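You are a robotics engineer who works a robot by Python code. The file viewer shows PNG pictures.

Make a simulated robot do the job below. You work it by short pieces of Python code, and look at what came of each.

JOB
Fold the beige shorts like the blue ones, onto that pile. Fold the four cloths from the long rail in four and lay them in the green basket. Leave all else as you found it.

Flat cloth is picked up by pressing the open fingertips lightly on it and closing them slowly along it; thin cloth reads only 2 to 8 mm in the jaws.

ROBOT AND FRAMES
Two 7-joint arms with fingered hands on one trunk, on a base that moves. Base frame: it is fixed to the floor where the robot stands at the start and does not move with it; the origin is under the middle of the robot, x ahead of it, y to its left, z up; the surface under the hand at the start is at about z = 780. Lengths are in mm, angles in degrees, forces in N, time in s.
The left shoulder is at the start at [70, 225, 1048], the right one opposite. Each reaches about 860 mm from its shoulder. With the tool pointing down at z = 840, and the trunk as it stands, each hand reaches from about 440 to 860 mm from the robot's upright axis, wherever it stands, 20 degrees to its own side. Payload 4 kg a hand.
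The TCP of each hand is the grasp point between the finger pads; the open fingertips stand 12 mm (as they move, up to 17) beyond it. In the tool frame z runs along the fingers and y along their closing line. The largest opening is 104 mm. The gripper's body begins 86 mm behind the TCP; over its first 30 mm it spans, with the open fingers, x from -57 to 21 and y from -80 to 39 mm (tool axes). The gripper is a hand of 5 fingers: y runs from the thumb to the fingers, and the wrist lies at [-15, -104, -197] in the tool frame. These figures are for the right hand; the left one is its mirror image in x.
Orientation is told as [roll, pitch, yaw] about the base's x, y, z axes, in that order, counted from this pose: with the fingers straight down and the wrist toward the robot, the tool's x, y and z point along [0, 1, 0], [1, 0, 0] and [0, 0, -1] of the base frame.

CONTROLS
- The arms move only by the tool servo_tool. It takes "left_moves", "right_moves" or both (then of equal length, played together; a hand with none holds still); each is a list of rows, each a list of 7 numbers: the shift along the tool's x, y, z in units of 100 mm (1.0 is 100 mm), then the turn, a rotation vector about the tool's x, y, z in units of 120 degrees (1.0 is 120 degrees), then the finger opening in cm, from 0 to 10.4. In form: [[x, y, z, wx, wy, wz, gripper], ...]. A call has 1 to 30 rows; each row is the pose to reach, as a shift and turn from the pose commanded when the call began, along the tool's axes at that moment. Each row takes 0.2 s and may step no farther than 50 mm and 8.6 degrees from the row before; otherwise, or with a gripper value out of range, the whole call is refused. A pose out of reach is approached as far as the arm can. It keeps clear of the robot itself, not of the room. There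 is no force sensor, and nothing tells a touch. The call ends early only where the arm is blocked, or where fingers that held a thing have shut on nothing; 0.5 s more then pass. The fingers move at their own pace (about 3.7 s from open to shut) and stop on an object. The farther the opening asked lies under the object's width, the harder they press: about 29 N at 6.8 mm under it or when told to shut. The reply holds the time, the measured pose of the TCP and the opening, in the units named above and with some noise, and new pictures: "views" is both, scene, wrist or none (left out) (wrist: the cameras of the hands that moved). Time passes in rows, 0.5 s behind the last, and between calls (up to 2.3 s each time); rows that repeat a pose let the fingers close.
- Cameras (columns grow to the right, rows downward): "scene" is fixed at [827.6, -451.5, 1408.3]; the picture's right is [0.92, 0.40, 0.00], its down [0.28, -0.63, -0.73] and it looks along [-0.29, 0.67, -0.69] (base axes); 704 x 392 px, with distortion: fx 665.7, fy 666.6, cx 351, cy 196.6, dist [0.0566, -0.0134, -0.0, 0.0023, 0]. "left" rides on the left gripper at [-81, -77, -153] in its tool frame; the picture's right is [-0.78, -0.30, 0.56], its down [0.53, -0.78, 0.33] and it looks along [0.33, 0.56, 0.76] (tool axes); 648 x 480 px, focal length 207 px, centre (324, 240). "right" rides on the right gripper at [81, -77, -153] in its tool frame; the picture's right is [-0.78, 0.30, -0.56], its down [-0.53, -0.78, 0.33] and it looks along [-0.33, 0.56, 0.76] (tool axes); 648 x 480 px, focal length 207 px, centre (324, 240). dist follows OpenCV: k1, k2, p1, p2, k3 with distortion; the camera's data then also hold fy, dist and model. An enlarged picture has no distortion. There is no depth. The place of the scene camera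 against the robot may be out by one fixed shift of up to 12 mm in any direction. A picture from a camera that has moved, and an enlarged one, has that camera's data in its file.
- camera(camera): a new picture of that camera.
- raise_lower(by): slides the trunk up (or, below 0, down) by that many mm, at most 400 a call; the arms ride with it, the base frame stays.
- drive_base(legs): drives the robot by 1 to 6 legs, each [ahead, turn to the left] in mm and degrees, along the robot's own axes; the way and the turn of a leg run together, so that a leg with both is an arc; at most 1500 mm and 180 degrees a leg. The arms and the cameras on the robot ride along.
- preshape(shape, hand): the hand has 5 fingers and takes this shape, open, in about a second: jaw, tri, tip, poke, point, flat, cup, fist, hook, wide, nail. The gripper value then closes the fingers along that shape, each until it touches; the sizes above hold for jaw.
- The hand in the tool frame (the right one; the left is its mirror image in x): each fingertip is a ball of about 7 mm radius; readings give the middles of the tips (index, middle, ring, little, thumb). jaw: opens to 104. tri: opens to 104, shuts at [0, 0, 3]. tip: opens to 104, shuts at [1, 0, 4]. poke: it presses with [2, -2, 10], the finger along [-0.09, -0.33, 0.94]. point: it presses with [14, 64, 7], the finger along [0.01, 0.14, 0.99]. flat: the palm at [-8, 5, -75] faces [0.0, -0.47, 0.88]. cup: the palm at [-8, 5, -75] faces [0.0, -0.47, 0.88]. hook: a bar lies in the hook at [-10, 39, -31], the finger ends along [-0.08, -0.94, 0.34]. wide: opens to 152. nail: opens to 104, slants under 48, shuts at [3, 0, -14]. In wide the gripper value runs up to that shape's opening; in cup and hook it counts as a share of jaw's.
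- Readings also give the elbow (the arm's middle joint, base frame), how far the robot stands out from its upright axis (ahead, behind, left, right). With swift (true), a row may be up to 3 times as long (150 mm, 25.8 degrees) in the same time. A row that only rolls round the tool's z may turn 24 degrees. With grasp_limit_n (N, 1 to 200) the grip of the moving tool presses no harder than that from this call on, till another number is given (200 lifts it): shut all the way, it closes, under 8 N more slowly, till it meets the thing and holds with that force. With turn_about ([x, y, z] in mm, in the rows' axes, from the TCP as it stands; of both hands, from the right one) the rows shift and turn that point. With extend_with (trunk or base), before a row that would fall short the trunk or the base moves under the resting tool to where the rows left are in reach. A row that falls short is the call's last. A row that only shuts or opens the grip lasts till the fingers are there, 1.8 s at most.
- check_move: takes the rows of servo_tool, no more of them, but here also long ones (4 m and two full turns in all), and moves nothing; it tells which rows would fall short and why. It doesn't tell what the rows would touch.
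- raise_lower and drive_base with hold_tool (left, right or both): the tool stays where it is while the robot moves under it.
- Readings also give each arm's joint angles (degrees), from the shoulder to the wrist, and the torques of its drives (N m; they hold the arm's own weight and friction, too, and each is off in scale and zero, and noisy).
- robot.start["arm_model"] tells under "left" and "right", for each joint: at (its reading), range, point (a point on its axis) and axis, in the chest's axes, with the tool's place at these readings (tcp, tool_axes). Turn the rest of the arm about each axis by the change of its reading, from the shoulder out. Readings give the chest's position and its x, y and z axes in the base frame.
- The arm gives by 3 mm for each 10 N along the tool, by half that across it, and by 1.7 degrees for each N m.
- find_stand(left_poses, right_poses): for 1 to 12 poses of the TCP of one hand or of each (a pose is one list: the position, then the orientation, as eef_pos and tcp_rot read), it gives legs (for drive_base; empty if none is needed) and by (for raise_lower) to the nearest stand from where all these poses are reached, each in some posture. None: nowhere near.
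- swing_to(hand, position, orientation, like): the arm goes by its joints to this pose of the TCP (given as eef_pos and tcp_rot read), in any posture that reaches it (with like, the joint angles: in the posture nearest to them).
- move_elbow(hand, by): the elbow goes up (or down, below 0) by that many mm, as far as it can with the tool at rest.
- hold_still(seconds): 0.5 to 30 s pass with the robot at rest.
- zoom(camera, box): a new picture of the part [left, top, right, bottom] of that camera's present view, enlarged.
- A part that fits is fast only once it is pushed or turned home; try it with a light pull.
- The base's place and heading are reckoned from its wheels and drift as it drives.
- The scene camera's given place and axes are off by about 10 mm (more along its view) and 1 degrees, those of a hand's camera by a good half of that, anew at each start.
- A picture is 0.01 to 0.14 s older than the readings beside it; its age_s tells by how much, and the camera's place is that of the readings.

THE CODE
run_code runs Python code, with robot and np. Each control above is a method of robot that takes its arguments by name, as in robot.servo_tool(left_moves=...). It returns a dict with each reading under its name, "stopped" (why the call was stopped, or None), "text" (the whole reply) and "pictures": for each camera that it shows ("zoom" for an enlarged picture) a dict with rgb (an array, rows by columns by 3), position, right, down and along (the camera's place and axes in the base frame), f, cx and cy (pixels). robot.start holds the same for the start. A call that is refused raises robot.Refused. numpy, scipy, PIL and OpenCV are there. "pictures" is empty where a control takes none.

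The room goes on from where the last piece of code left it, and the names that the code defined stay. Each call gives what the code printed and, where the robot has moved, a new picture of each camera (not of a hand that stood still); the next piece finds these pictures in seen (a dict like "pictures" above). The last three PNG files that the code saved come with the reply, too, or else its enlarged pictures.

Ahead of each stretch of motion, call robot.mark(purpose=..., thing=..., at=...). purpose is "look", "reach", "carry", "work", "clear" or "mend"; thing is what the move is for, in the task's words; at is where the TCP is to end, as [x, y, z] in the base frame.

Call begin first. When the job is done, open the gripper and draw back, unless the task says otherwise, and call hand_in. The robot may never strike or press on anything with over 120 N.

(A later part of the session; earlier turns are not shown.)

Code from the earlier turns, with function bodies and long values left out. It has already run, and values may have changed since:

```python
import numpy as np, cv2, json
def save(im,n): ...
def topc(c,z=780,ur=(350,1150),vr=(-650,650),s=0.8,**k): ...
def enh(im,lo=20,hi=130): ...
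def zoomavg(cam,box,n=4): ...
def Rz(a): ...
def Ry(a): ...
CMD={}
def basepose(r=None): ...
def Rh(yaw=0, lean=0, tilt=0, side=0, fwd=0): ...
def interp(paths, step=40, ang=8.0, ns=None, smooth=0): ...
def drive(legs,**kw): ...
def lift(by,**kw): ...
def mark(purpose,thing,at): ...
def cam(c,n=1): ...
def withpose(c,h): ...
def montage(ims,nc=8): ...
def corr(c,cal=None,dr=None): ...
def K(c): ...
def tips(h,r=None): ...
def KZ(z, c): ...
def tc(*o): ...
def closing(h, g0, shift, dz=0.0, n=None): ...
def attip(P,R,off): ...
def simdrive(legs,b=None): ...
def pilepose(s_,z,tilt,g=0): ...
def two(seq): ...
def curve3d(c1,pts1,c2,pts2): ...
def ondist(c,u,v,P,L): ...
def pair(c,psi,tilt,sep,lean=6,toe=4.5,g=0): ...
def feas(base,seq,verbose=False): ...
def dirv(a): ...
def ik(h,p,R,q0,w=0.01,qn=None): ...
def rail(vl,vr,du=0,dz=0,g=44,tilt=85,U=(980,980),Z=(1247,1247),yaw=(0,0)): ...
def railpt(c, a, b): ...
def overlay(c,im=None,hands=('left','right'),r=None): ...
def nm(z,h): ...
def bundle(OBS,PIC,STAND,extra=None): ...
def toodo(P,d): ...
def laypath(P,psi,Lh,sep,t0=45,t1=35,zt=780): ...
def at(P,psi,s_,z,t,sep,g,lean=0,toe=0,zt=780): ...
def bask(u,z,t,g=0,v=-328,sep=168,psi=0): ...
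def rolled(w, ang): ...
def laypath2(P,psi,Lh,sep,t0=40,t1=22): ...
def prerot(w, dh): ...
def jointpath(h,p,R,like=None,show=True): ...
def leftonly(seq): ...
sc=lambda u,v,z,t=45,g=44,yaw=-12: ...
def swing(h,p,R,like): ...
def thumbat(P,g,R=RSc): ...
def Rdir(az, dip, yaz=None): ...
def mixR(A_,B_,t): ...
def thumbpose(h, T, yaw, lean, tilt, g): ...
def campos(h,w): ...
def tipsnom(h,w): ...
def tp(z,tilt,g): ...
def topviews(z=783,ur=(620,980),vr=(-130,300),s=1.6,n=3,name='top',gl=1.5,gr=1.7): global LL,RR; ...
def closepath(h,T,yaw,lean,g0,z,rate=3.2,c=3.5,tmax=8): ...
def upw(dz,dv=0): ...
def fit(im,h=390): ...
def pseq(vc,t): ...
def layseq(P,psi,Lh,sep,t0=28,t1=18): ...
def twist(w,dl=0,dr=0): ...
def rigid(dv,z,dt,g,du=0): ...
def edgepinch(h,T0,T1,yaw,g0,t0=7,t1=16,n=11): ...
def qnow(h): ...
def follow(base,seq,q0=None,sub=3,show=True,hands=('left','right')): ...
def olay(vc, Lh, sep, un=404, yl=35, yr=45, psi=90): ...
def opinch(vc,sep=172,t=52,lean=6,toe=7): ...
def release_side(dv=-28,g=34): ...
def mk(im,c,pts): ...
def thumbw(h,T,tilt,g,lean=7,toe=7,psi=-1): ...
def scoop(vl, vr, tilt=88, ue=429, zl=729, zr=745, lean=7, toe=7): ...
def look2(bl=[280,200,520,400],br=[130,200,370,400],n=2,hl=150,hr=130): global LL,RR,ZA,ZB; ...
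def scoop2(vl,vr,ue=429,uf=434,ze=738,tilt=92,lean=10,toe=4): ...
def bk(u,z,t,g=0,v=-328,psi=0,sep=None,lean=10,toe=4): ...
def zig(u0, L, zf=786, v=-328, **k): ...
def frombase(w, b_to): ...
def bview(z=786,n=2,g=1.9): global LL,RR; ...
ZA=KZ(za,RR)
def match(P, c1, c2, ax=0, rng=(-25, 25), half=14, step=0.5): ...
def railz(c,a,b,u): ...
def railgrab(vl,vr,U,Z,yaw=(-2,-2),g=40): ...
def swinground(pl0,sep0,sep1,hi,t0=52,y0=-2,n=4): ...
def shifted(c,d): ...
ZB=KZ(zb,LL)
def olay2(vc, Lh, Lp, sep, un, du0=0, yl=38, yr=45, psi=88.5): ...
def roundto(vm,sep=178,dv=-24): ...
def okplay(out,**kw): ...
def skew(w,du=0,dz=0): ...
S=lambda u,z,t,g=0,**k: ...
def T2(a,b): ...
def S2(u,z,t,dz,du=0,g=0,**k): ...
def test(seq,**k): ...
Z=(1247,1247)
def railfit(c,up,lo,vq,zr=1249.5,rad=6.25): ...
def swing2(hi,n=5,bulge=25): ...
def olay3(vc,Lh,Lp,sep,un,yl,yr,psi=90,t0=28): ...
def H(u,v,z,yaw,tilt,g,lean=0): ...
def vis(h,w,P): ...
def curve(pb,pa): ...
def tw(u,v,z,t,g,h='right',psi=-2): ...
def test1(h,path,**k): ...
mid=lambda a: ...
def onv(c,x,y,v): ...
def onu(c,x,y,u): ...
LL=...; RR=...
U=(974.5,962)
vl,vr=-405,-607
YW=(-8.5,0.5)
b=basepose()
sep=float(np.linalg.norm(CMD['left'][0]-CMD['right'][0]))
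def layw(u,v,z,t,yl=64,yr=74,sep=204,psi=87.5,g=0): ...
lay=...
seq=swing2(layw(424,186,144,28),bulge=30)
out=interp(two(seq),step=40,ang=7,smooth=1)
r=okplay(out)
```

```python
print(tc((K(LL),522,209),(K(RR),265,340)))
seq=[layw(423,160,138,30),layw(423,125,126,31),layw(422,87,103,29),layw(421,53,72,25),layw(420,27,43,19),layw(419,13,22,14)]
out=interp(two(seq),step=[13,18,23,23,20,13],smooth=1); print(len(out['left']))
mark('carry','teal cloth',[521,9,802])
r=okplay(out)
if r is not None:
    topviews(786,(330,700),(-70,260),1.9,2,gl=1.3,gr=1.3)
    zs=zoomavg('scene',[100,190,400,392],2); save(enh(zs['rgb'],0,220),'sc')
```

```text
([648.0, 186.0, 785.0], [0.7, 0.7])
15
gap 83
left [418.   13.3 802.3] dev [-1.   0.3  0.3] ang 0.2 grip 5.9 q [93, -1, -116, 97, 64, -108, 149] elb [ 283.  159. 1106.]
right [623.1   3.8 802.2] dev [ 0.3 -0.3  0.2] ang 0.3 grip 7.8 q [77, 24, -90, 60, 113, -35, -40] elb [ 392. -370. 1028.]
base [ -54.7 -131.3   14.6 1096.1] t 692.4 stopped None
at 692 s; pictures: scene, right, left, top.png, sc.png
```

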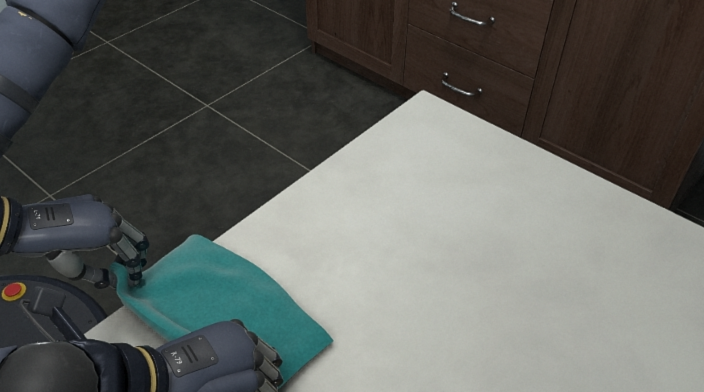

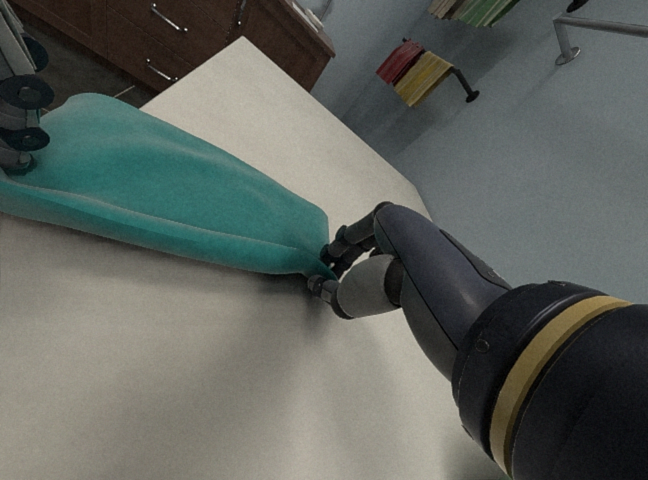

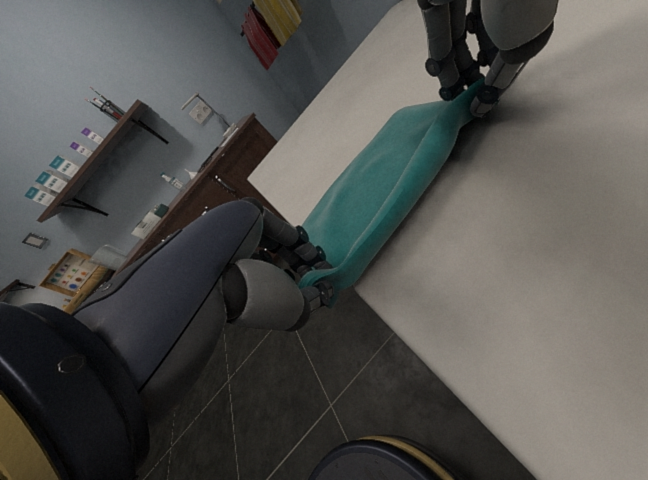

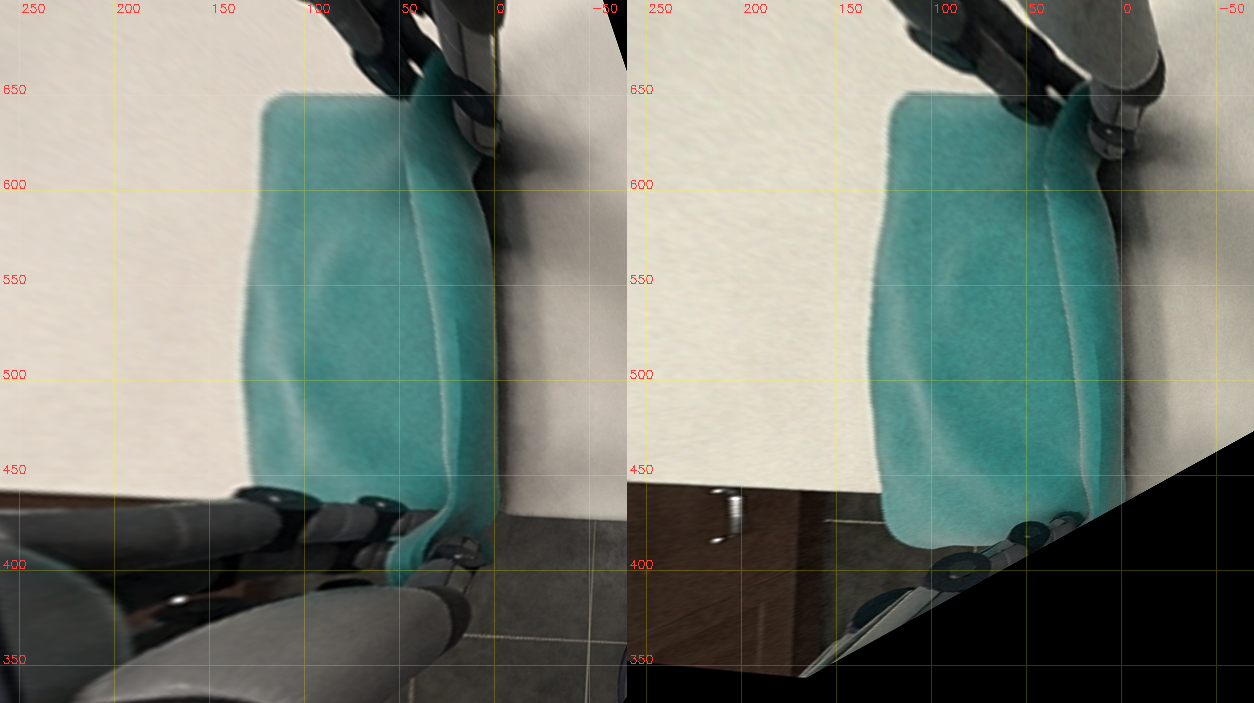

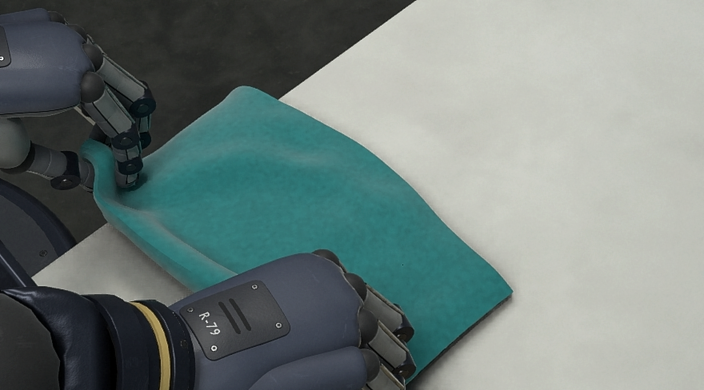

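```python
vm=58
rel=release_side(-24,36)
rel[1]=tuple((p+[0,0,1.5],R,g) for p,R,g in rel[1]); rel[2]=tuple((p+[0,4,-6],R,g) for p,R,g in rel[2])
seq=rel+[(H(440,55,862,36,22,52),H(604,-58,864,60,20,52)),(H(460,150,858,6,32,58),H(530,-66,864,40,34,58)),(H(428,152,845,-15,48,62),H(438,-28,846,24,50,62)),pair([385,vm,820],-2.6,63,115,20,4,66),pair([370,vm,797],-2.6,75,95,22.5,4,66)]
follow(basepose(),seq)
out=test(seq,step=[10,9,20,34,36,36,30,18],ns=[7,1,1,1,1,1,1,1])
print([round(np.linalg.norm(campos('left',a)-campos('right',b_))) for a,b_ in zip(out['left'],out['right'])])
```

```text
l [412, 0, 801] e0 m15/j2 [100, -8, -123, 95, 73, -100, 153] elb [283, 123, 1143]
l [412, -24, 802] e0 m11/j2 [100, -12, -122, 92, 75, -101, 153] elb [284, 103, 1139]
l [408, -28, 836] e0 m11/j2 [106, -12, -122, 94, 81, -100, 153] elb [277, 97, 1175]
l [440, 55, 862] e0 m22/j3 [108, 8, -125, 116, 47, -93, 137] elb [254, 215, 1189]
l [460, 150, 858] e0 m20/j4 [92, 48, -118, 124, -1, -64, 106] elb [122, 390, 1094]
l [428, 152, 845] e0 m23/j4 [78, 63, -117, 121, -53, -41, 128] elb [40, 421, 1053]
l [388, 115, 820] e0 m21/j7 [59, 60, -111, 115, -87, -55, 151] elb [31, 410, 997]
l [372, 105, 797] e0 m16/j7 [58, 52, -120, 104, -99, -73, 156] elb [64, 391, 972]
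r [619, -10, 801] e0 m41/j4 [77, 27, -90, 63, 113, -35, -41] elb [388, -385, 1027]
r [619, -34, 802] e0 m44/j4 [76, 31, -89, 66, 114, -35, -42] elb [384, -405, 1027]
r [615, -38, 836] e0 m48/j4 [80, 33, -90, 70, 113, -37, -38] elb [385, -417, 1048]
r [604, -58, 864] e0 m48/j3 [87, 42, -99, 88, 85, -21, 4] elb [371, -465, 1078]
r [530, -66, 864] e0 m26/j4 [49, 46, -65, 118, 7, -45, 60] elb [308, -503, 945]
r [438, -28, 846] e0 m20/j4 [27, 29, -69, 124, -45, -70, 74] elb [244, -436, 836]
r [382, 1, 820] e0 m32/j4 [19, 19, -79, 112, -77, -79, 91] elb [196, -388, 796]
r [368, 11, 797] e0 m34/j6 [20, 18, -85, 100, -91, -81, 102] elb [198, -382, 796]
29 gap 73
every row is in reach
left fingertips at the last pose, as now bent (base frame): [[386.0, -19.0, 807.0], [398.0, -6.0, 807.0], [405.0, 9.0, 800.0], [408.0, 28.0, 806.0], [386.0, -10.0, 790.0]]
right fingertips at the last pose, as now bent (base frame): [[360.0, -95.0, 806.0], [360.0, -112.0, 805.0], [357.0, -129.0, 801.0], [347.0, -143.0, 806.0], [354.0, -96.0, 789.0]]
[83, 83, 83, 84, 84, 84, 84, 84, 84, 84, 84, 84, 80, 80, 86, 97, 101, 114, 134, 159, 153, 148, 143, 139, 120, 100, 78, 76, 73]
at 692 s; pictures: scene
```

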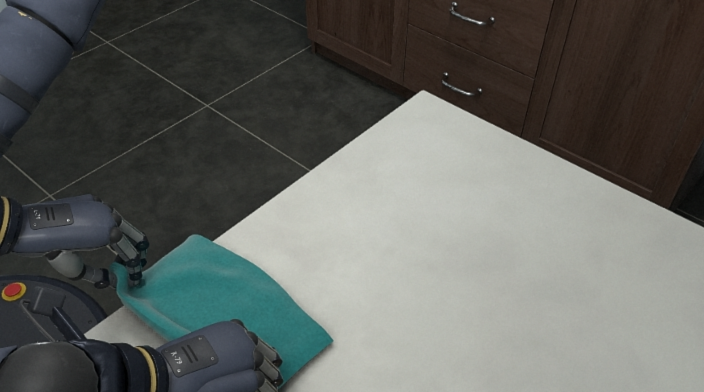

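```python
seq[-1]=pair([370,vm,797],-2.6,75,95,21,4,66); seq[-2]=pair([385,vm,820],-2.6,63,115,19,4,66)
out=interp(two(seq),step=[10,9,20,34,36,36,30,18],ns=[7,1,1,1,1,1,1,1])
mark('clear','teal cloth',[510,-33,836])
n0=12
r=okplay({h:out[h][:n0] for h in out})
if r is not None:
    mark('reach','teal cloth',[370,vm,797])
    r=okplay({h:out[h][n0:] for h in out})
    look2([290,170,500,350],[150,170,360,350],n=3,hl=110,hr=110)
    zs=zoomavg('scene',[60,200,360,392],2); save(enh(zs['rgb'],0,220),'sc')
```

```text
gap 83
left [406.9 -28.5 837. ] dev [-1.5 -0.   1. ] ang 0.3 grip 48.7 q [93, -5, -109, 96, 65, -115, 149] elb [ 287.  135. 1105.]
right [614.9 -39.7 835.8] dev [ 0.2 -1.4 -0.2] ang 0.4 grip 48.6 q [81, 32, -92, 70, 113, -36, -37] elb [ 386. -418. 1051.]
base [ -54.7 -131.3   14.6 1095.4] t 695.3 stopped None
gap 64
left [371.4 105.9 797.3] dev [-0.7  0.5  0.3] ang 0.2 grip 64.9 q [58, 52, -122, 104, -98, -75, 154] elb [ 68. 389. 974.]
right [367.3  10.5 796. ] dev [-0.6 -0.  -1. ] ang 0.2 grip 65.5 q [27, 16, -93, 99, -86, -89, 101] elb [ 228. -371.  808.]
base [ -54.7 -131.3   14.6 1096.2] t 699.3 stopped None
at 699 s; pictures: scene, right, left, zz.png, sc.png
```

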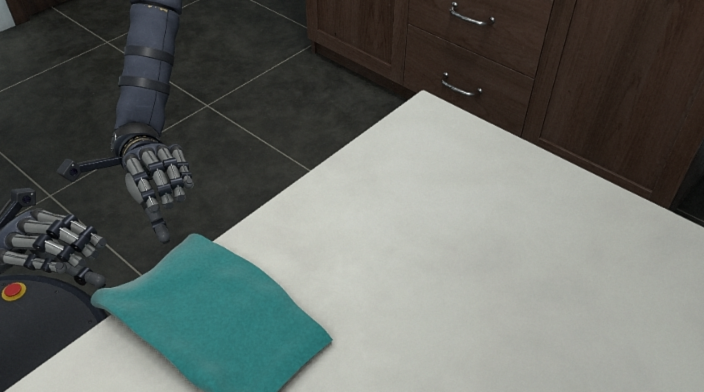

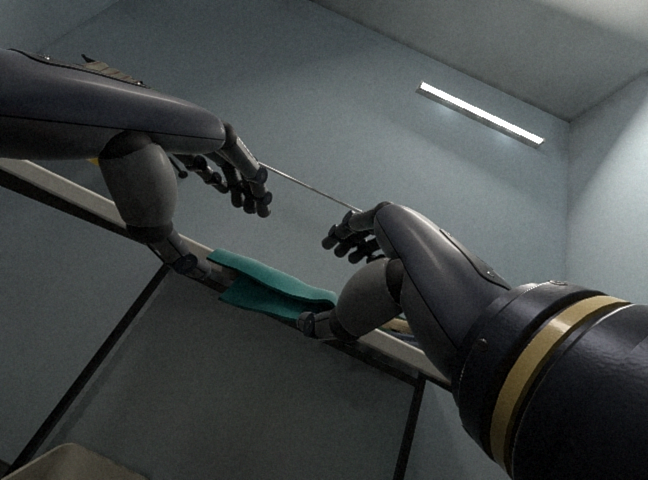

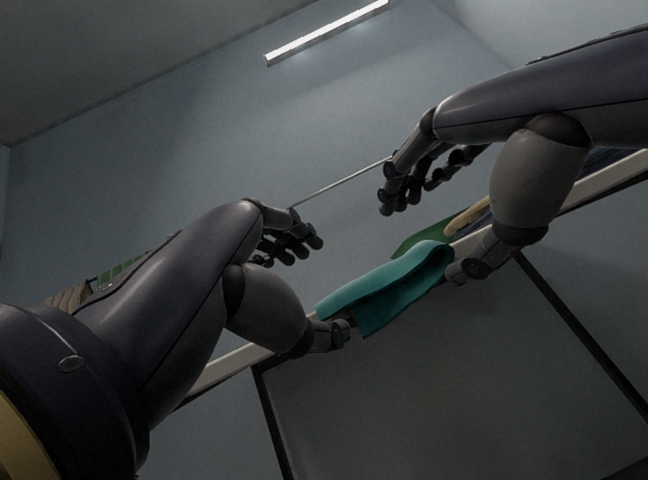

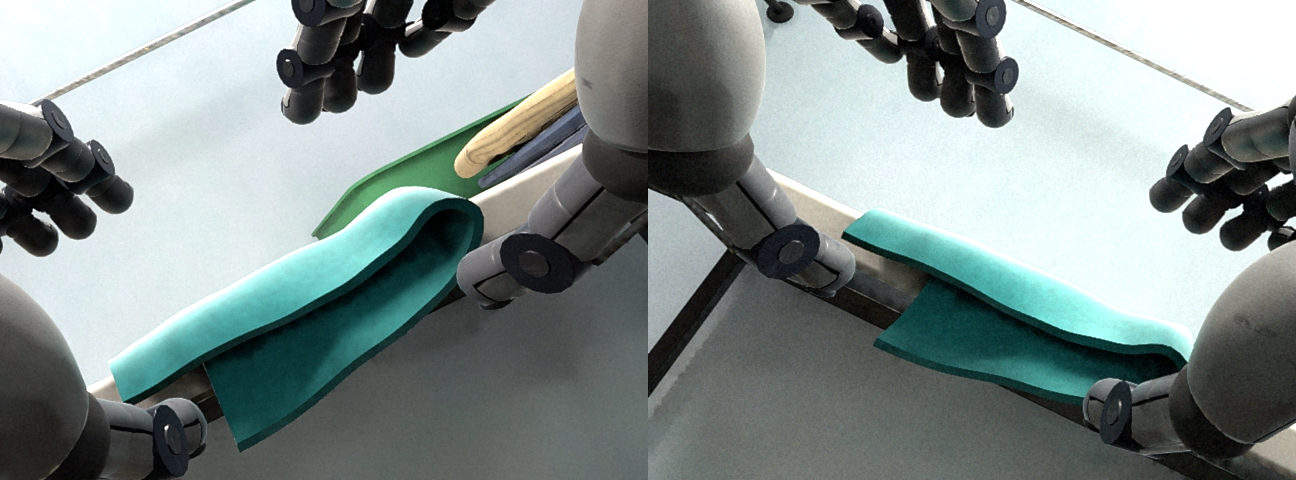

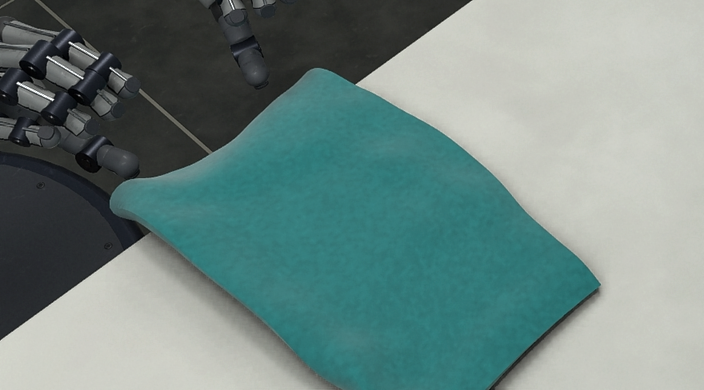

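```python
print('top hem',T2((124,402),(843,237)),'low hem',T2((240,450),(875,345)),'low hem at top',T2((205,364),(928,275)))
print('low',curve([(240,451),(300,415),(370,360),(440,300),(470,260),(483,225)],[(920,366),(980,382),(1040,396),(1080,404)]))
print('top',curve([(124,403),(205,362),(280,324),(345,288),(400,250),(440,212),(470,205)],[(900,265),(960,288),(1020,319),(1080,345),(1140,353)]))
for x,y in [(483,225),(440,300),(410,187)]: print([onu(ZB,x,y,u) for u in (395,405)])
print(tips('left')[4].round(),tips('right')[4].round())
Sk=shifted(withpose(cam('scene',2),None),[20,-4,0]); save(topc(Sk,788,(360,700),(-60,200),2.2,grid=50,gain=1.2),'top')
zs=zoomavg('scene',[260,300,360,392],3); save(enh(zs['rgb'],0,200),'sc')
```

```text
top hem ([405.0, 124.0, 768.0], [0.9, 0.9]) low hem ([412.0, 94.0, 737.0], [0.0, 0.0]) low hem at top ([416.0, 92.0, 768.0], [0.1, 0.1])
low [([427.0, 78.0, 736.0], 0.0), ([412.0, 52.0, 741.0], 0.0), ([410.0, 29.0, 746.0], 0.0), ([407.0, 13.0, 750.0], 0.2)]
top [([500.0, 128.0, 769.0], 0.0), ([403.0, 75.0, 769.0], 0.0), ([438.0, 51.0, 769.0], 0.0), ([437.0, 22.0, 771.0], 0.0), ([394.0, 2.0, 776.0], 0.0)]
[[395.0, -19.0, 769.0], [405.0, -24.0, 769.0]]
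[[395.0, 10.0, 753.0], [405.0, 5.0, 752.0]]
[[395.0, -4.0, 792.0], [405.0, -9.0, 793.0]]
[363. 108. 757.] [360.   9. 756.]
at 699 s; pictures: top.png, sc.png
```

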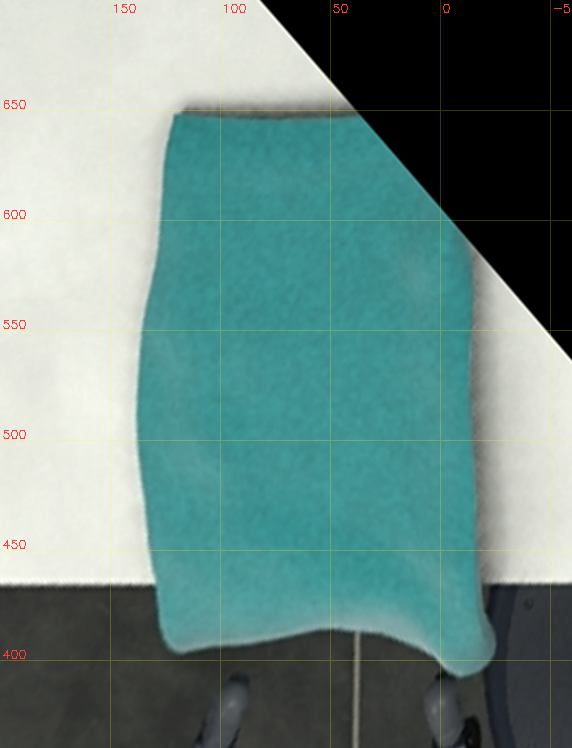

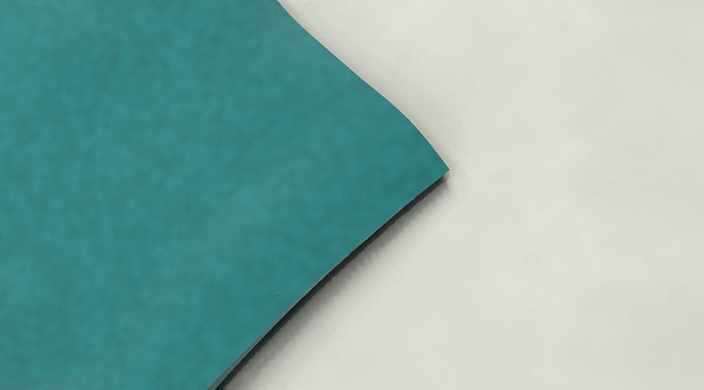

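```python
def fw(u,v,z,t,g,lean=21,toe=-2,psi=-2.6,h='right'):
    s=-1 if h=='left' else 1
    R=Rz(psi)@Ry(-t)@Rh(s*toe,s*lean); return (attip(np.array([u,v,z],float),R,[0,g/2+7,3.5]),R,g)
path=[fw(405,20,820,82,68),fw(432,28,811,84,68),fw(448,30,802,84,68),fw(449,30,791.5,84,68),fw(448,-2,791.5,84,68)]
for w in path: print(w[0].round(), round(np.linalg.norm(campos('left',CMD['left'])-campos('right',w))), (w[0]+w[1]@[0,-41.5,2.5]).round(), [(w[0]+w[1]@np.array(t_)).round().tolist() for t_ in ([6,41,3],[-11,41,4],[-28,42,0],[-43,41,-17])])
out=interp({'right':path},step=[18,15,10,5,8],ang=5)
mark('mend','teal cloth',np.round(path[-1][0]).tolist())
r=okplay(out)
if r is not None:
    print(tips('right').round(1).tolist())
    look2([290,170,500,350],[150,170,360,350],n=3,hl=110,hr=110)
    Sk=shifted(withpose(cam('scene',2),None),[20,-4,0]); save(topc(Sk,788,(360,700),(-60,200),2.2,grid=50,gain=1.2),'top')
```

```text
[396.  21. 780.] 67 [393.  23. 738.] [[403.0, 26.0, 821.0], [409.0, 10.0, 819.0], [410.0, -8.0, 819.0], [399.0, -27.0, 819.0]]
[424.  29. 771.] 90 [423.  31. 729.] [[430.0, 34.0, 811.0], [436.0, 18.0, 810.0], [437.0, 0.0, 810.0], [426.0, -19.0, 810.0]]
[440.  31. 762.] 106 [439.  33. 720.] [[446.0, 36.0, 802.0], [452.0, 20.0, 801.0], [453.0, 2.0, 801.0], [442.0, -17.0, 801.0]]
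[441.  31. 751.] 113 [440.  33. 710.] [[447.0, 36.0, 792.0], [453.0, 20.0, 791.0], [454.0, 2.0, 791.0], [443.0, -17.0, 790.0]]
[440.  -1. 751.] 126 [439.   1. 710.] [[446.0, 4.0, 792.0], [452.0, -12.0, 791.0], [453.0, -30.0, 791.0], [442.0, -49.0, 790.0]]
left [371.  106.1 797.3] dev [-1.1  0.7  0.3] ang 0.2 grip 64.9 q [58, 52, -122, 104, -98, -75, 154] elb [ 68. 389. 975.]
right [440.5  -0.1 753.1] dev [0.  1.4 2.1] ang 0.5 grip 68.2 q [30, 13, -92, 74, -92, -92, 124] elb [ 241. -345.  814.]
base [ -54.7 -131.3   14.6 1096.4] t 702.7 stopped None
[[446.8, 5.5, 793.6], [451.5, -10.9, 792.0], [454.4, -26.6, 793.7], [446.7, -46.2, 796.0], [438.3, 1.6, 711.4]]
at 703 s; pictures: scene, right, zz.png, top.png
```

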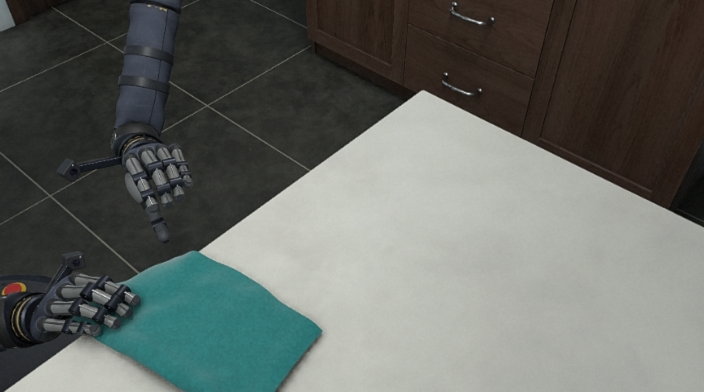

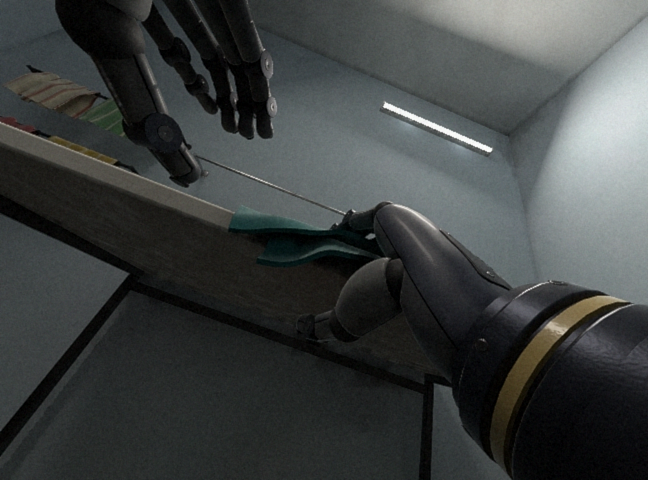

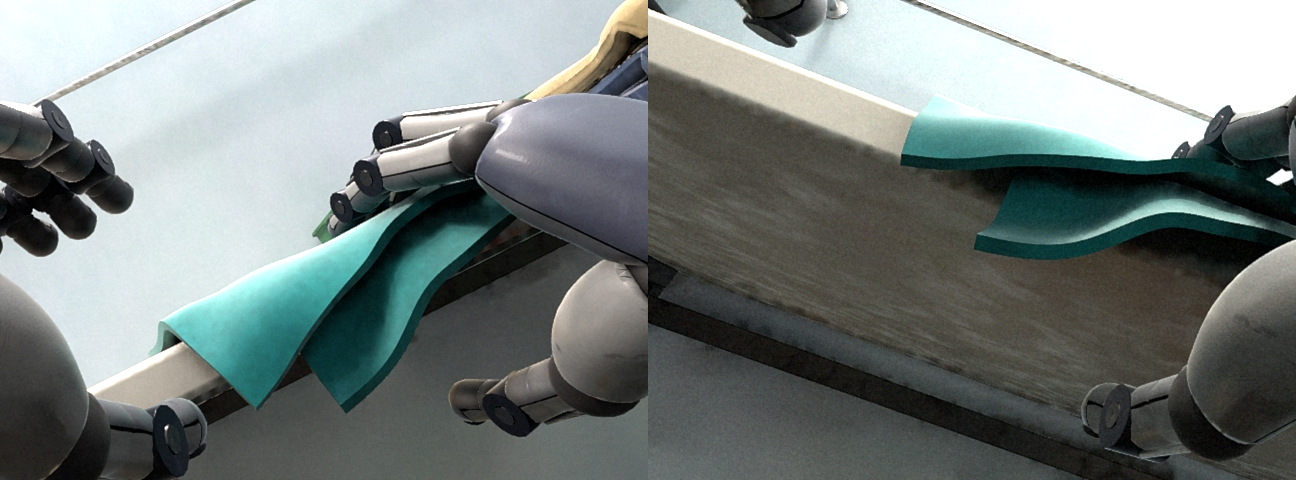

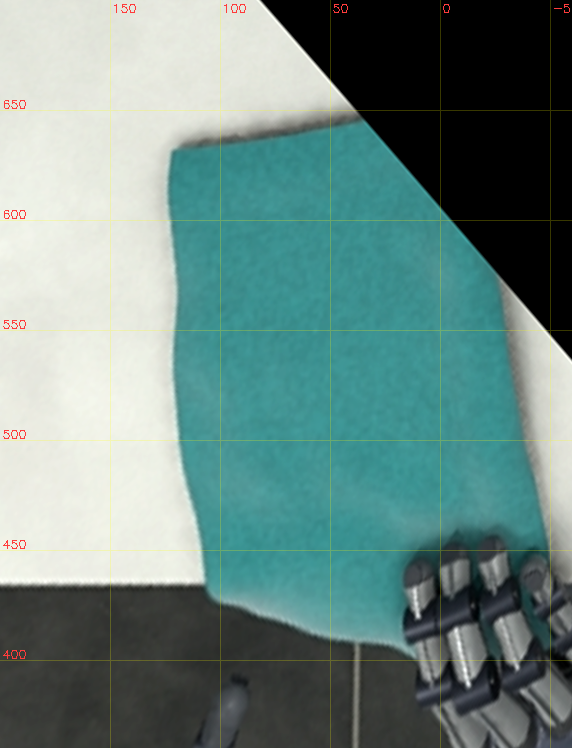

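```python
print('top hem',T2((257,408),(901,163)),'low hem',T2((346,412),(975,247)))
def tw2(h,u,v,z,t,g,lean=21,toe=2,psi=-2.6): return thumbw(h,[u,v,z],t,g,lean,toe,psi)
path=[fw(445,-2,808,84,68),tw2('right',395,-8,730,84,64),tw2('right',374,-12,752,86,44)]
out=interp({'right':path},step=[10,16,10],ang=5,ns=[1,1,4],smooth=1)
print([round(np.linalg.norm(campos('left',CMD['left'])-campos('right',w))) for w in out['right']])
r=okplay(out)
if r is not None:
    look2([330,190,530,370],[180,190,380,370],n=3,hl=110,hr=110)
```

```text
top hem ([404.0, 83.0, 747.0], [0.2, 0.2]) low hem ([405.0, 56.0, 733.0], [0.1, 0.1])
[121, 115, 110, 106, 103, 101, 100, 99, 99]
left [371.5 106.  797.2] dev [-0.7  0.6  0.2] ang 0.2 grip 64.9 q [58, 52, -122, 104, -98, -75, 154] elb [ 68. 389. 975.]
right [373.5 -12.2 780.7] dev [-0.2 -0.3 -0.9] ang 0.3 grip 44.2 q [27, 17, -95, 89, -97, -93, 109] elb [ 227. -376.  809.]
base [ -54.7 -131.3   14.6 1096.4] t 705.1 stopped None
at 705 s; pictures: scene, right, zz.png
```

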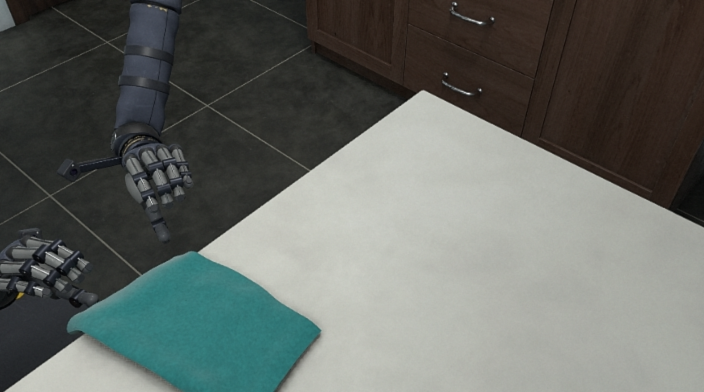

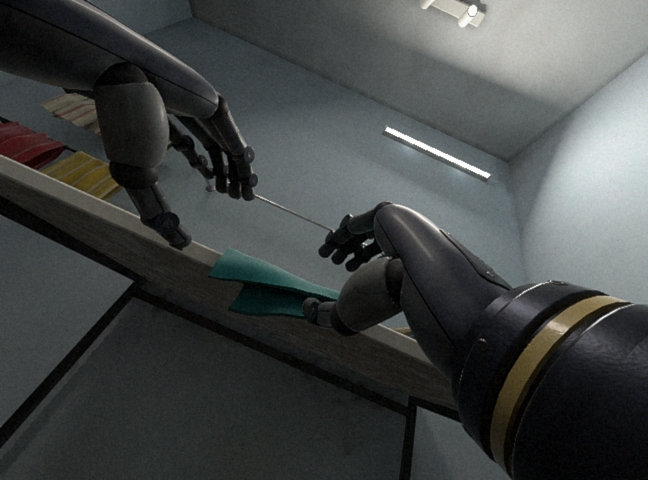

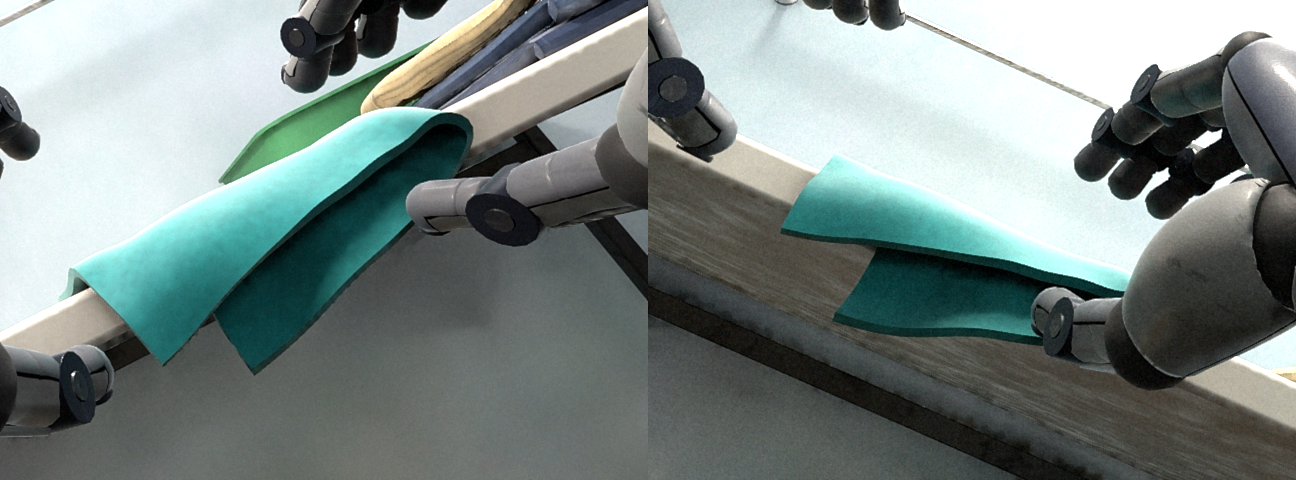

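```python
print('top hem',T2((164,365),(782,233)),'low hem',T2((254,374),(835,319)))
print('top',[onu(ZB,x,y,401) for x,y in [(215,313),(280,245),(350,190),(400,155),(440,126)]])
print('low',[onu(ZB,x,y,407) for x,y in [(300,331),(350,283),(408,228),(466,165),(473,130)]])
print('topA',[onu(ZA,x-648,y,401) for x,y in [(880,248),(960,260),(1040,279),(1110,296)]])
print('lowA',[onu(ZA,x-648,y,407) for x,y in [(890,334),(960,334),(1035,342)]])
print('curve',curve([(164,365),(215,313),(280,245),(350,190),(400,155),(440,126)],[(880,248),(960,260),(1040,279),(1110,296)]))
Sk=shifted(withpose(cam('scene',2),None),[20,-4,0]); save(topc(Sk,785,(360,700),(-90,170),2.2,grid=50,gain=1.2),'top'); print(tips('right').round())
```

```text
top hem ([403.0, 84.0, 744.0], [0.1, 0.1]) low hem ([416.0, 56.0, 727.0], [0.5, 0.5])
top [[401.0, 60.0, 752.0], [401.0, 28.0, 762.0], [401.0, -5.0, 768.0], [401.0, -29.0, 771.0], [401.0, -48.0, 774.0]]
low [[407.0, 36.0, 734.0], [407.0, 11.0, 740.0], [407.0, -18.0, 748.0], [407.0, -51.0, 758.0], [407.0, -62.0, 768.0]]
topA [[401.0, 52.0, 753.0], [401.0, 25.0, 761.0], [401.0, -5.0, 767.0], [401.0, -33.0, 773.0]]
lowA [[407.0, 35.0, 730.0], [407.0, 13.0, 739.0], [407.0, -14.0, 747.0]]
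curve [([404.0, 52.0, 754.0], 0.2), ([406.0, 25.0, 762.0], 0.2), ([404.0, -6.0, 768.0], 0.2), ([399.0, -32.0, 772.0], 0.2)]
[[377.  -5. 809.]
 [382. -20. 810.]
 [384. -36. 811.]
 [378. -55. 814.]
 [375. -12. 752.]]
at 705 s; pictures: top.png
```

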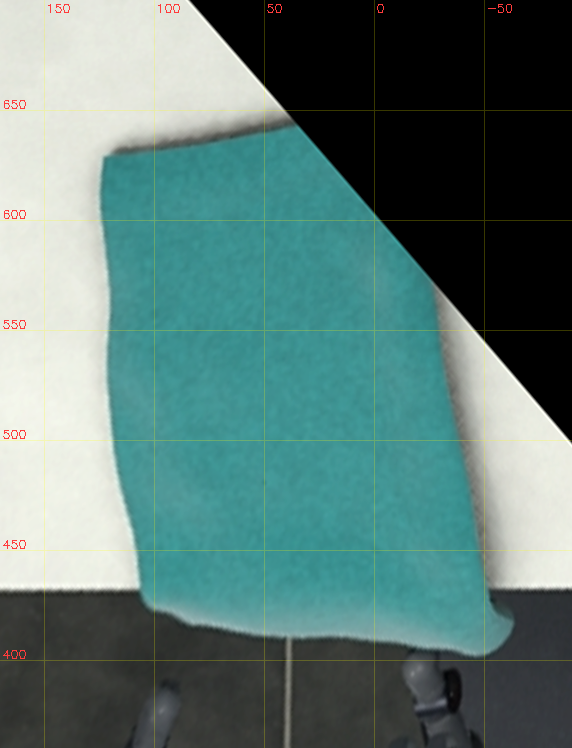

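```python
R_=lambda u,v,z,g,psi=-2.6,t=86: tw2('right',u,v,z,t,g,psi=psi)
path=[R_(402,-14,756,44),R_(411,-14,765,34),R_(415,-14,778,16),R_(415,-14,783,4),R_(415,-14,783,0),R_(415,-14,783,0)]
out=interp({'right':path},step=[10,6,6,6,6,6],ns=[3,2,3,3,1,1])
r=okplay(out,grasp_limit_n=8)
print(tips('right').round(1).tolist())
if r is not None and not r['stopped']:
    out=interp({'right':[R_(416,-17,798,0,-2),R_(419,-46,798,0,4)]},step=[7,7])
    r=okplay(out)
    look2([330,190,530,370],[180,190,380,370],n=3,hl=110,hr=110)
    Sk=shifted(withpose(cam('scene',2),None),[20,-4,0]); save(topc(Sk,785,(360,700),(-90,170),2.2,grid=50,gain=1.2),'top')
```

```text
left [371.5 106.  797.1] dev [-0.7  0.6  0.1] ang 0.2 grip 64.9 q [59, 52, -123, 104, -97, -75, 154] elb [ 70. 389. 977.]
right [413.4 -14.7 792.5] dev [ 0.1 -0.3 -0.2] ang 0.3 grip 8.6 q [31, 19, -93, 89, -93, -91, 112] elb [ 247. -381.  822.]
base [ -54.7 -131.3   14.6 1096.6] t 708.8 stopped None
[[415.0, -8.2, 802.6], [420.0, -23.9, 801.7], [421.8, -40.4, 798.6], [415.8, -58.6, 801.5], [413.9, -13.3, 786.2]]
left [371.5 105.9 797.2] dev [-0.6  0.5  0.2] ang 0.2 grip 64.9 q [59, 52, -123, 104, -97, -75, 154] elb [ 70. 389. 977.]
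right [416.9 -47.2 807.1] dev [-0.5 -0.5 -0.6] ang 0.2 grip 7.2 q [33, 29, -95, 97, -94, -86, 117] elb [ 260. -431.  844.]
base [ -54.7 -131.3   14.6 1096.6] t 710.8 stopped None
at 711 s; pictures: scene, right, zz.png, top.png
```

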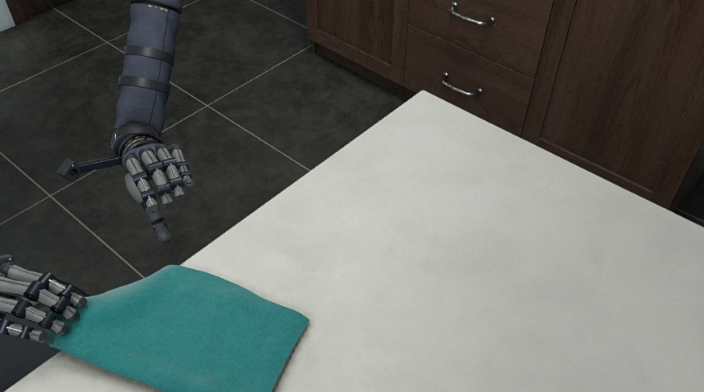

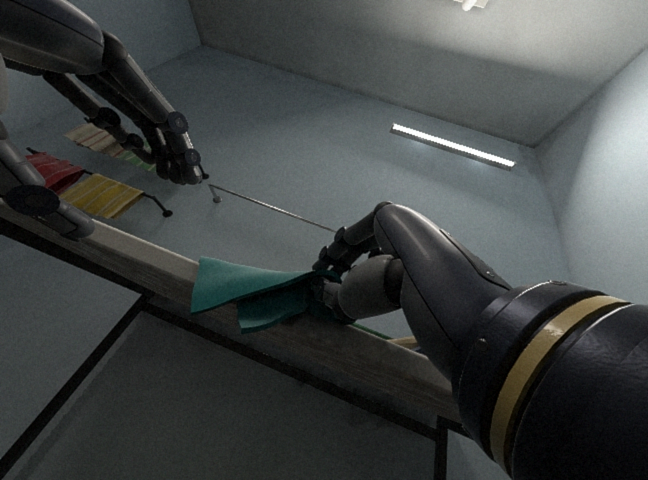

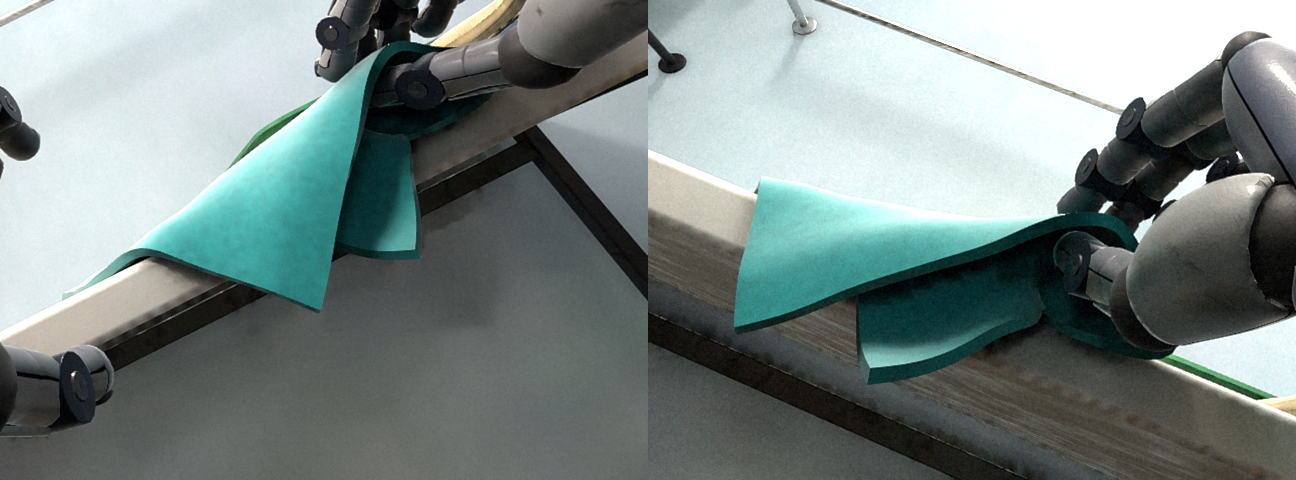

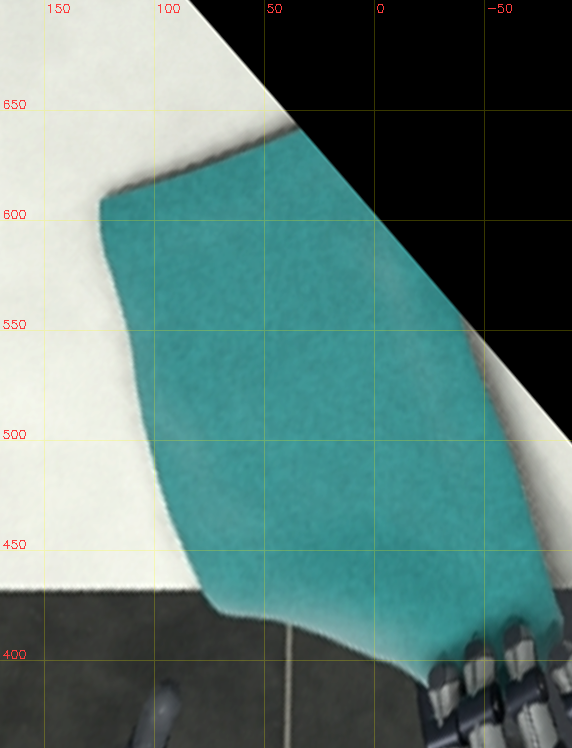

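```python
print('top hem',T2((320,311),(735,332)),'low hem',T2((417,257),(868,383)))
path=[R_(421,-15,797,0,0),R_(421,8,797,0,-3)]
print([round(np.linalg.norm(campos('left',CMD['left'])-campos('right',w))) for w in path])
out=interp({'right':path},step=9)
r=okplay(out)
look2([310,190,510,370],[180,190,380,370],n=3,hl=110,hr=110)
Sk=shifted(withpose(cam('scene',2),None),[20,-4,0]); save(topc(Sk,785,(360,700),(-90,170),2.2,grid=50,gain=1.2),'top')
```

```text
top hem ([397.0, 29.0, 738.0], [0.0, 0.0]) low hem ([395.0, -9.0, 740.0], [0.0, 0.0])
[114, 90]
left [371.5 106.3 797.1] dev [-0.6  0.8  0.1] ang 0.2 grip 64.9 q [59, 52, -123, 104, -97, -75, 154] elb [ 70. 389. 976.]
right [419.2   7.1 805.7] dev [-0.1 -0.5 -1. ] ang 0.3 grip 7.0 q [32, 16, -92, 88, -92, -89, 110] elb [ 251. -363.  821.]
base [ -54.7 -131.3   14.6 1095.8] t 712.6 stopped None
at 713 s; pictures: scene, right, zz.png, top.png
```

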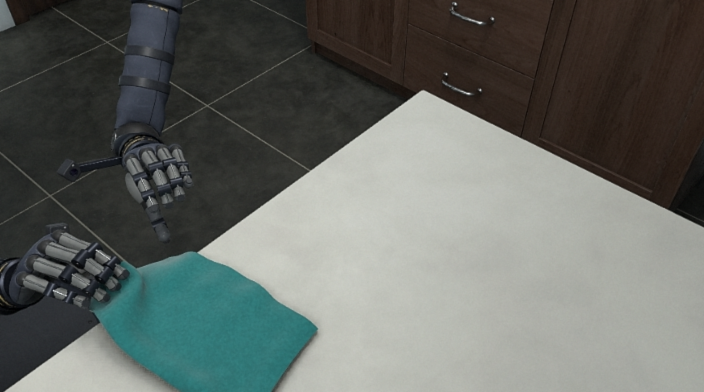

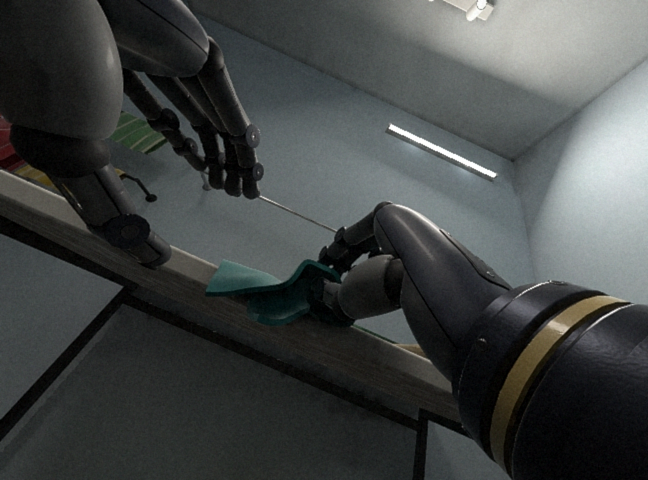

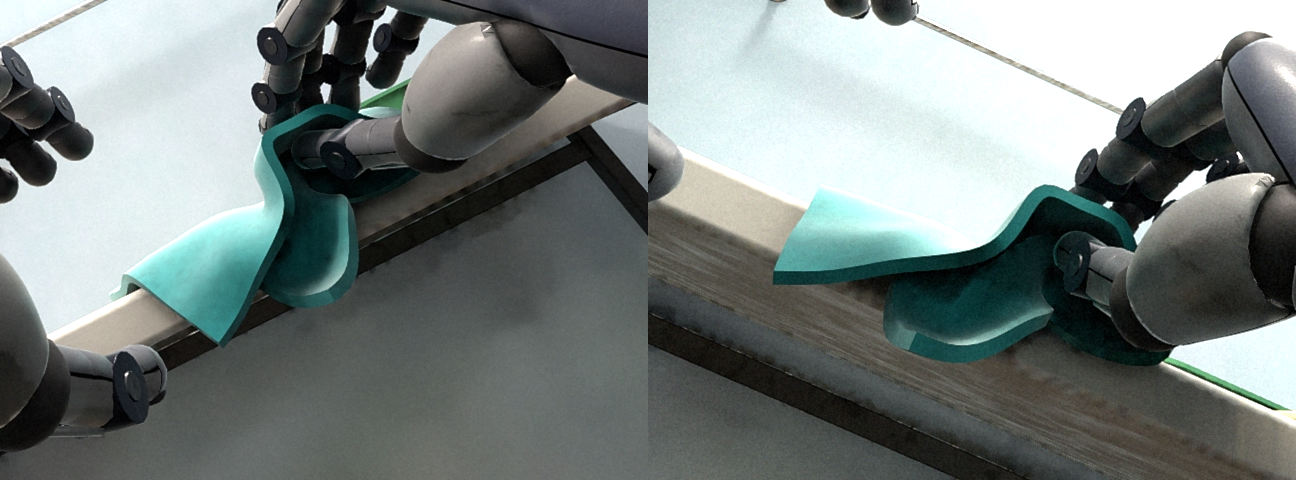

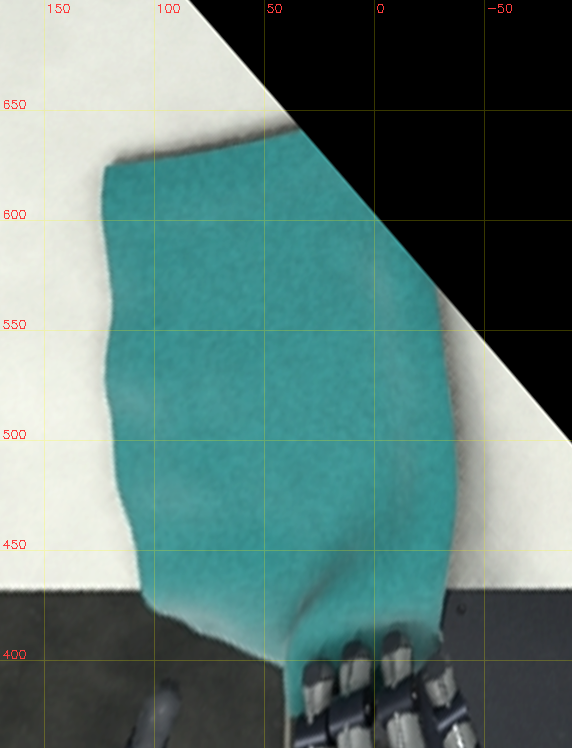

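```python
look2([370,250,460,330],[225,270,315,345],n=4,hl=100,hr=80)
print(tips('left')[4].round(),tips('right')[4].round())
```

```text
[363. 108. 757.] [419.   7. 798.]
at 713 s; pictures: zz.png
```

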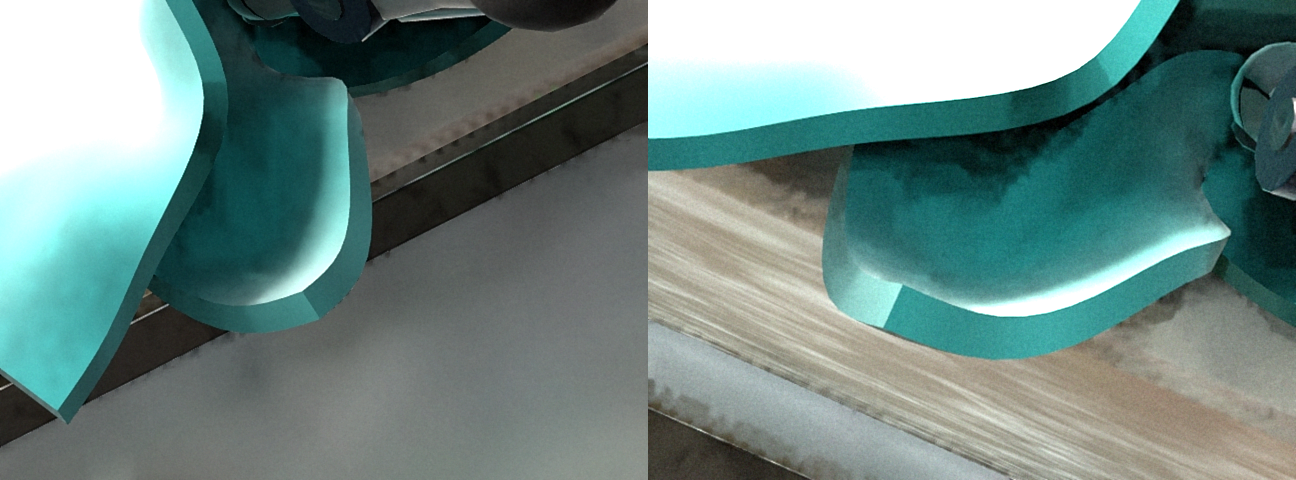

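```python
print('low corner',T2((310,306),(895,305)),'kink',T2((347,88),(1226,240)))
print('low hem',curve([(310,306),(255,322),(200,312),(155,285)],[(860,290),(835,260),(835,210),(848,155)]))
print('low edge',curve([(310,306),(345,270),(361,220),(360,150),(347,88)],[(960,330),(1040,335),(1130,290),(1190,257)]))
print('top edge',curve([(66,420),(120,320),(170,230),(208,140),(213,70),(185,5)],[(700,150),(850,128),(1000,115),(1100,80),(1150,15)]))
print('top corner',onu(ZB,66,420,400))
print('slab',[onu(ZB,x,y,432) for x,y in [(600,70),(450,142)]])
```

```text
low corner ([386.0, 42.0, 750.0], [0.4, 0.4]) kink ([411.0, 10.0, 775.0], [0.3, 0.3])
low hem [([385.0, 46.0, 750.0], 0.0), ([378.0, 49.0, 751.0], 0.0), ([411.0, 55.0, 759.0], 0.0), ([402.0, 57.0, 762.0], 3.6)]
low edge [([390.0, 35.0, 751.0], 0.0), ([397.0, 27.0, 754.0], 0.0), ([400.0, 20.0, 763.0], 0.0), ([406.0, 14.0, 770.0], 0.0)]
top edge [([396.0, 69.0, 757.0], 0.0), ([394.0, 56.0, 765.0], 0.2), ([399.0, 42.0, 774.0], 0.0), ([401.0, 33.0, 784.0], 0.2), ([399.0, 31.0, 793.0], 0.0)]
top corner [400.0, 80.0, 749.0]
slab [[432.0, -40.0, 758.0], [432.0, -9.0, 758.0]]
at 713 s; pictures: none, as the robot has not moved
```

```python
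L_=lambda u,v,z,g,t=72,lean=26,psi=-2.6,toe=2: tw2('left',u,v,z,t,g,lean=lean,toe=toe,psi=psi)
seq=[(L_(368,78,756,52),R_(420,-10,797,0,0)),(L_(374,46,760,44),R_(420,-19,797,0,2))]
nxt=[L_(400,44,761,44),L_(422,43,766,44),L_(423,75,766,44)]
print([round(np.linalg.norm(campos('left',w)-campos('right',seq[-1][1]))) for w in nxt],[w[0].round().tolist() for w in nxt])
out=interp(two(seq),step=13,ang=4)
r=okplay(out)
if r is not None:
    look2([280,220,440,360],[190,220,350,360],n=3,hl=100,hr=90)
```

```text
[68, 65, 94] [[407.0, 44.0, 790.0], [429.0, 43.0, 795.0], [430.0, 75.0, 795.0]]
gap 81
left [380.2  46.3 789.5] dev [-0.7  0.6  0.7] ang 0.3 grip 44.0 q [58, 45, -122, 105, -93, -73, 152] elb [100. 367. 957.]
right [418.8 -20.1 806.1] dev [ 0.4 -0.5 -0.6] ang 0.3 grip 7.0 q [32, 23, -94, 94, -93, -87, 114] elb [ 258. -402.  832.]
base [ -54.7 -131.3   14.6 1095.1] t 714.5 stopped None
at 715 s; pictures: scene, right, left, zz.png
```

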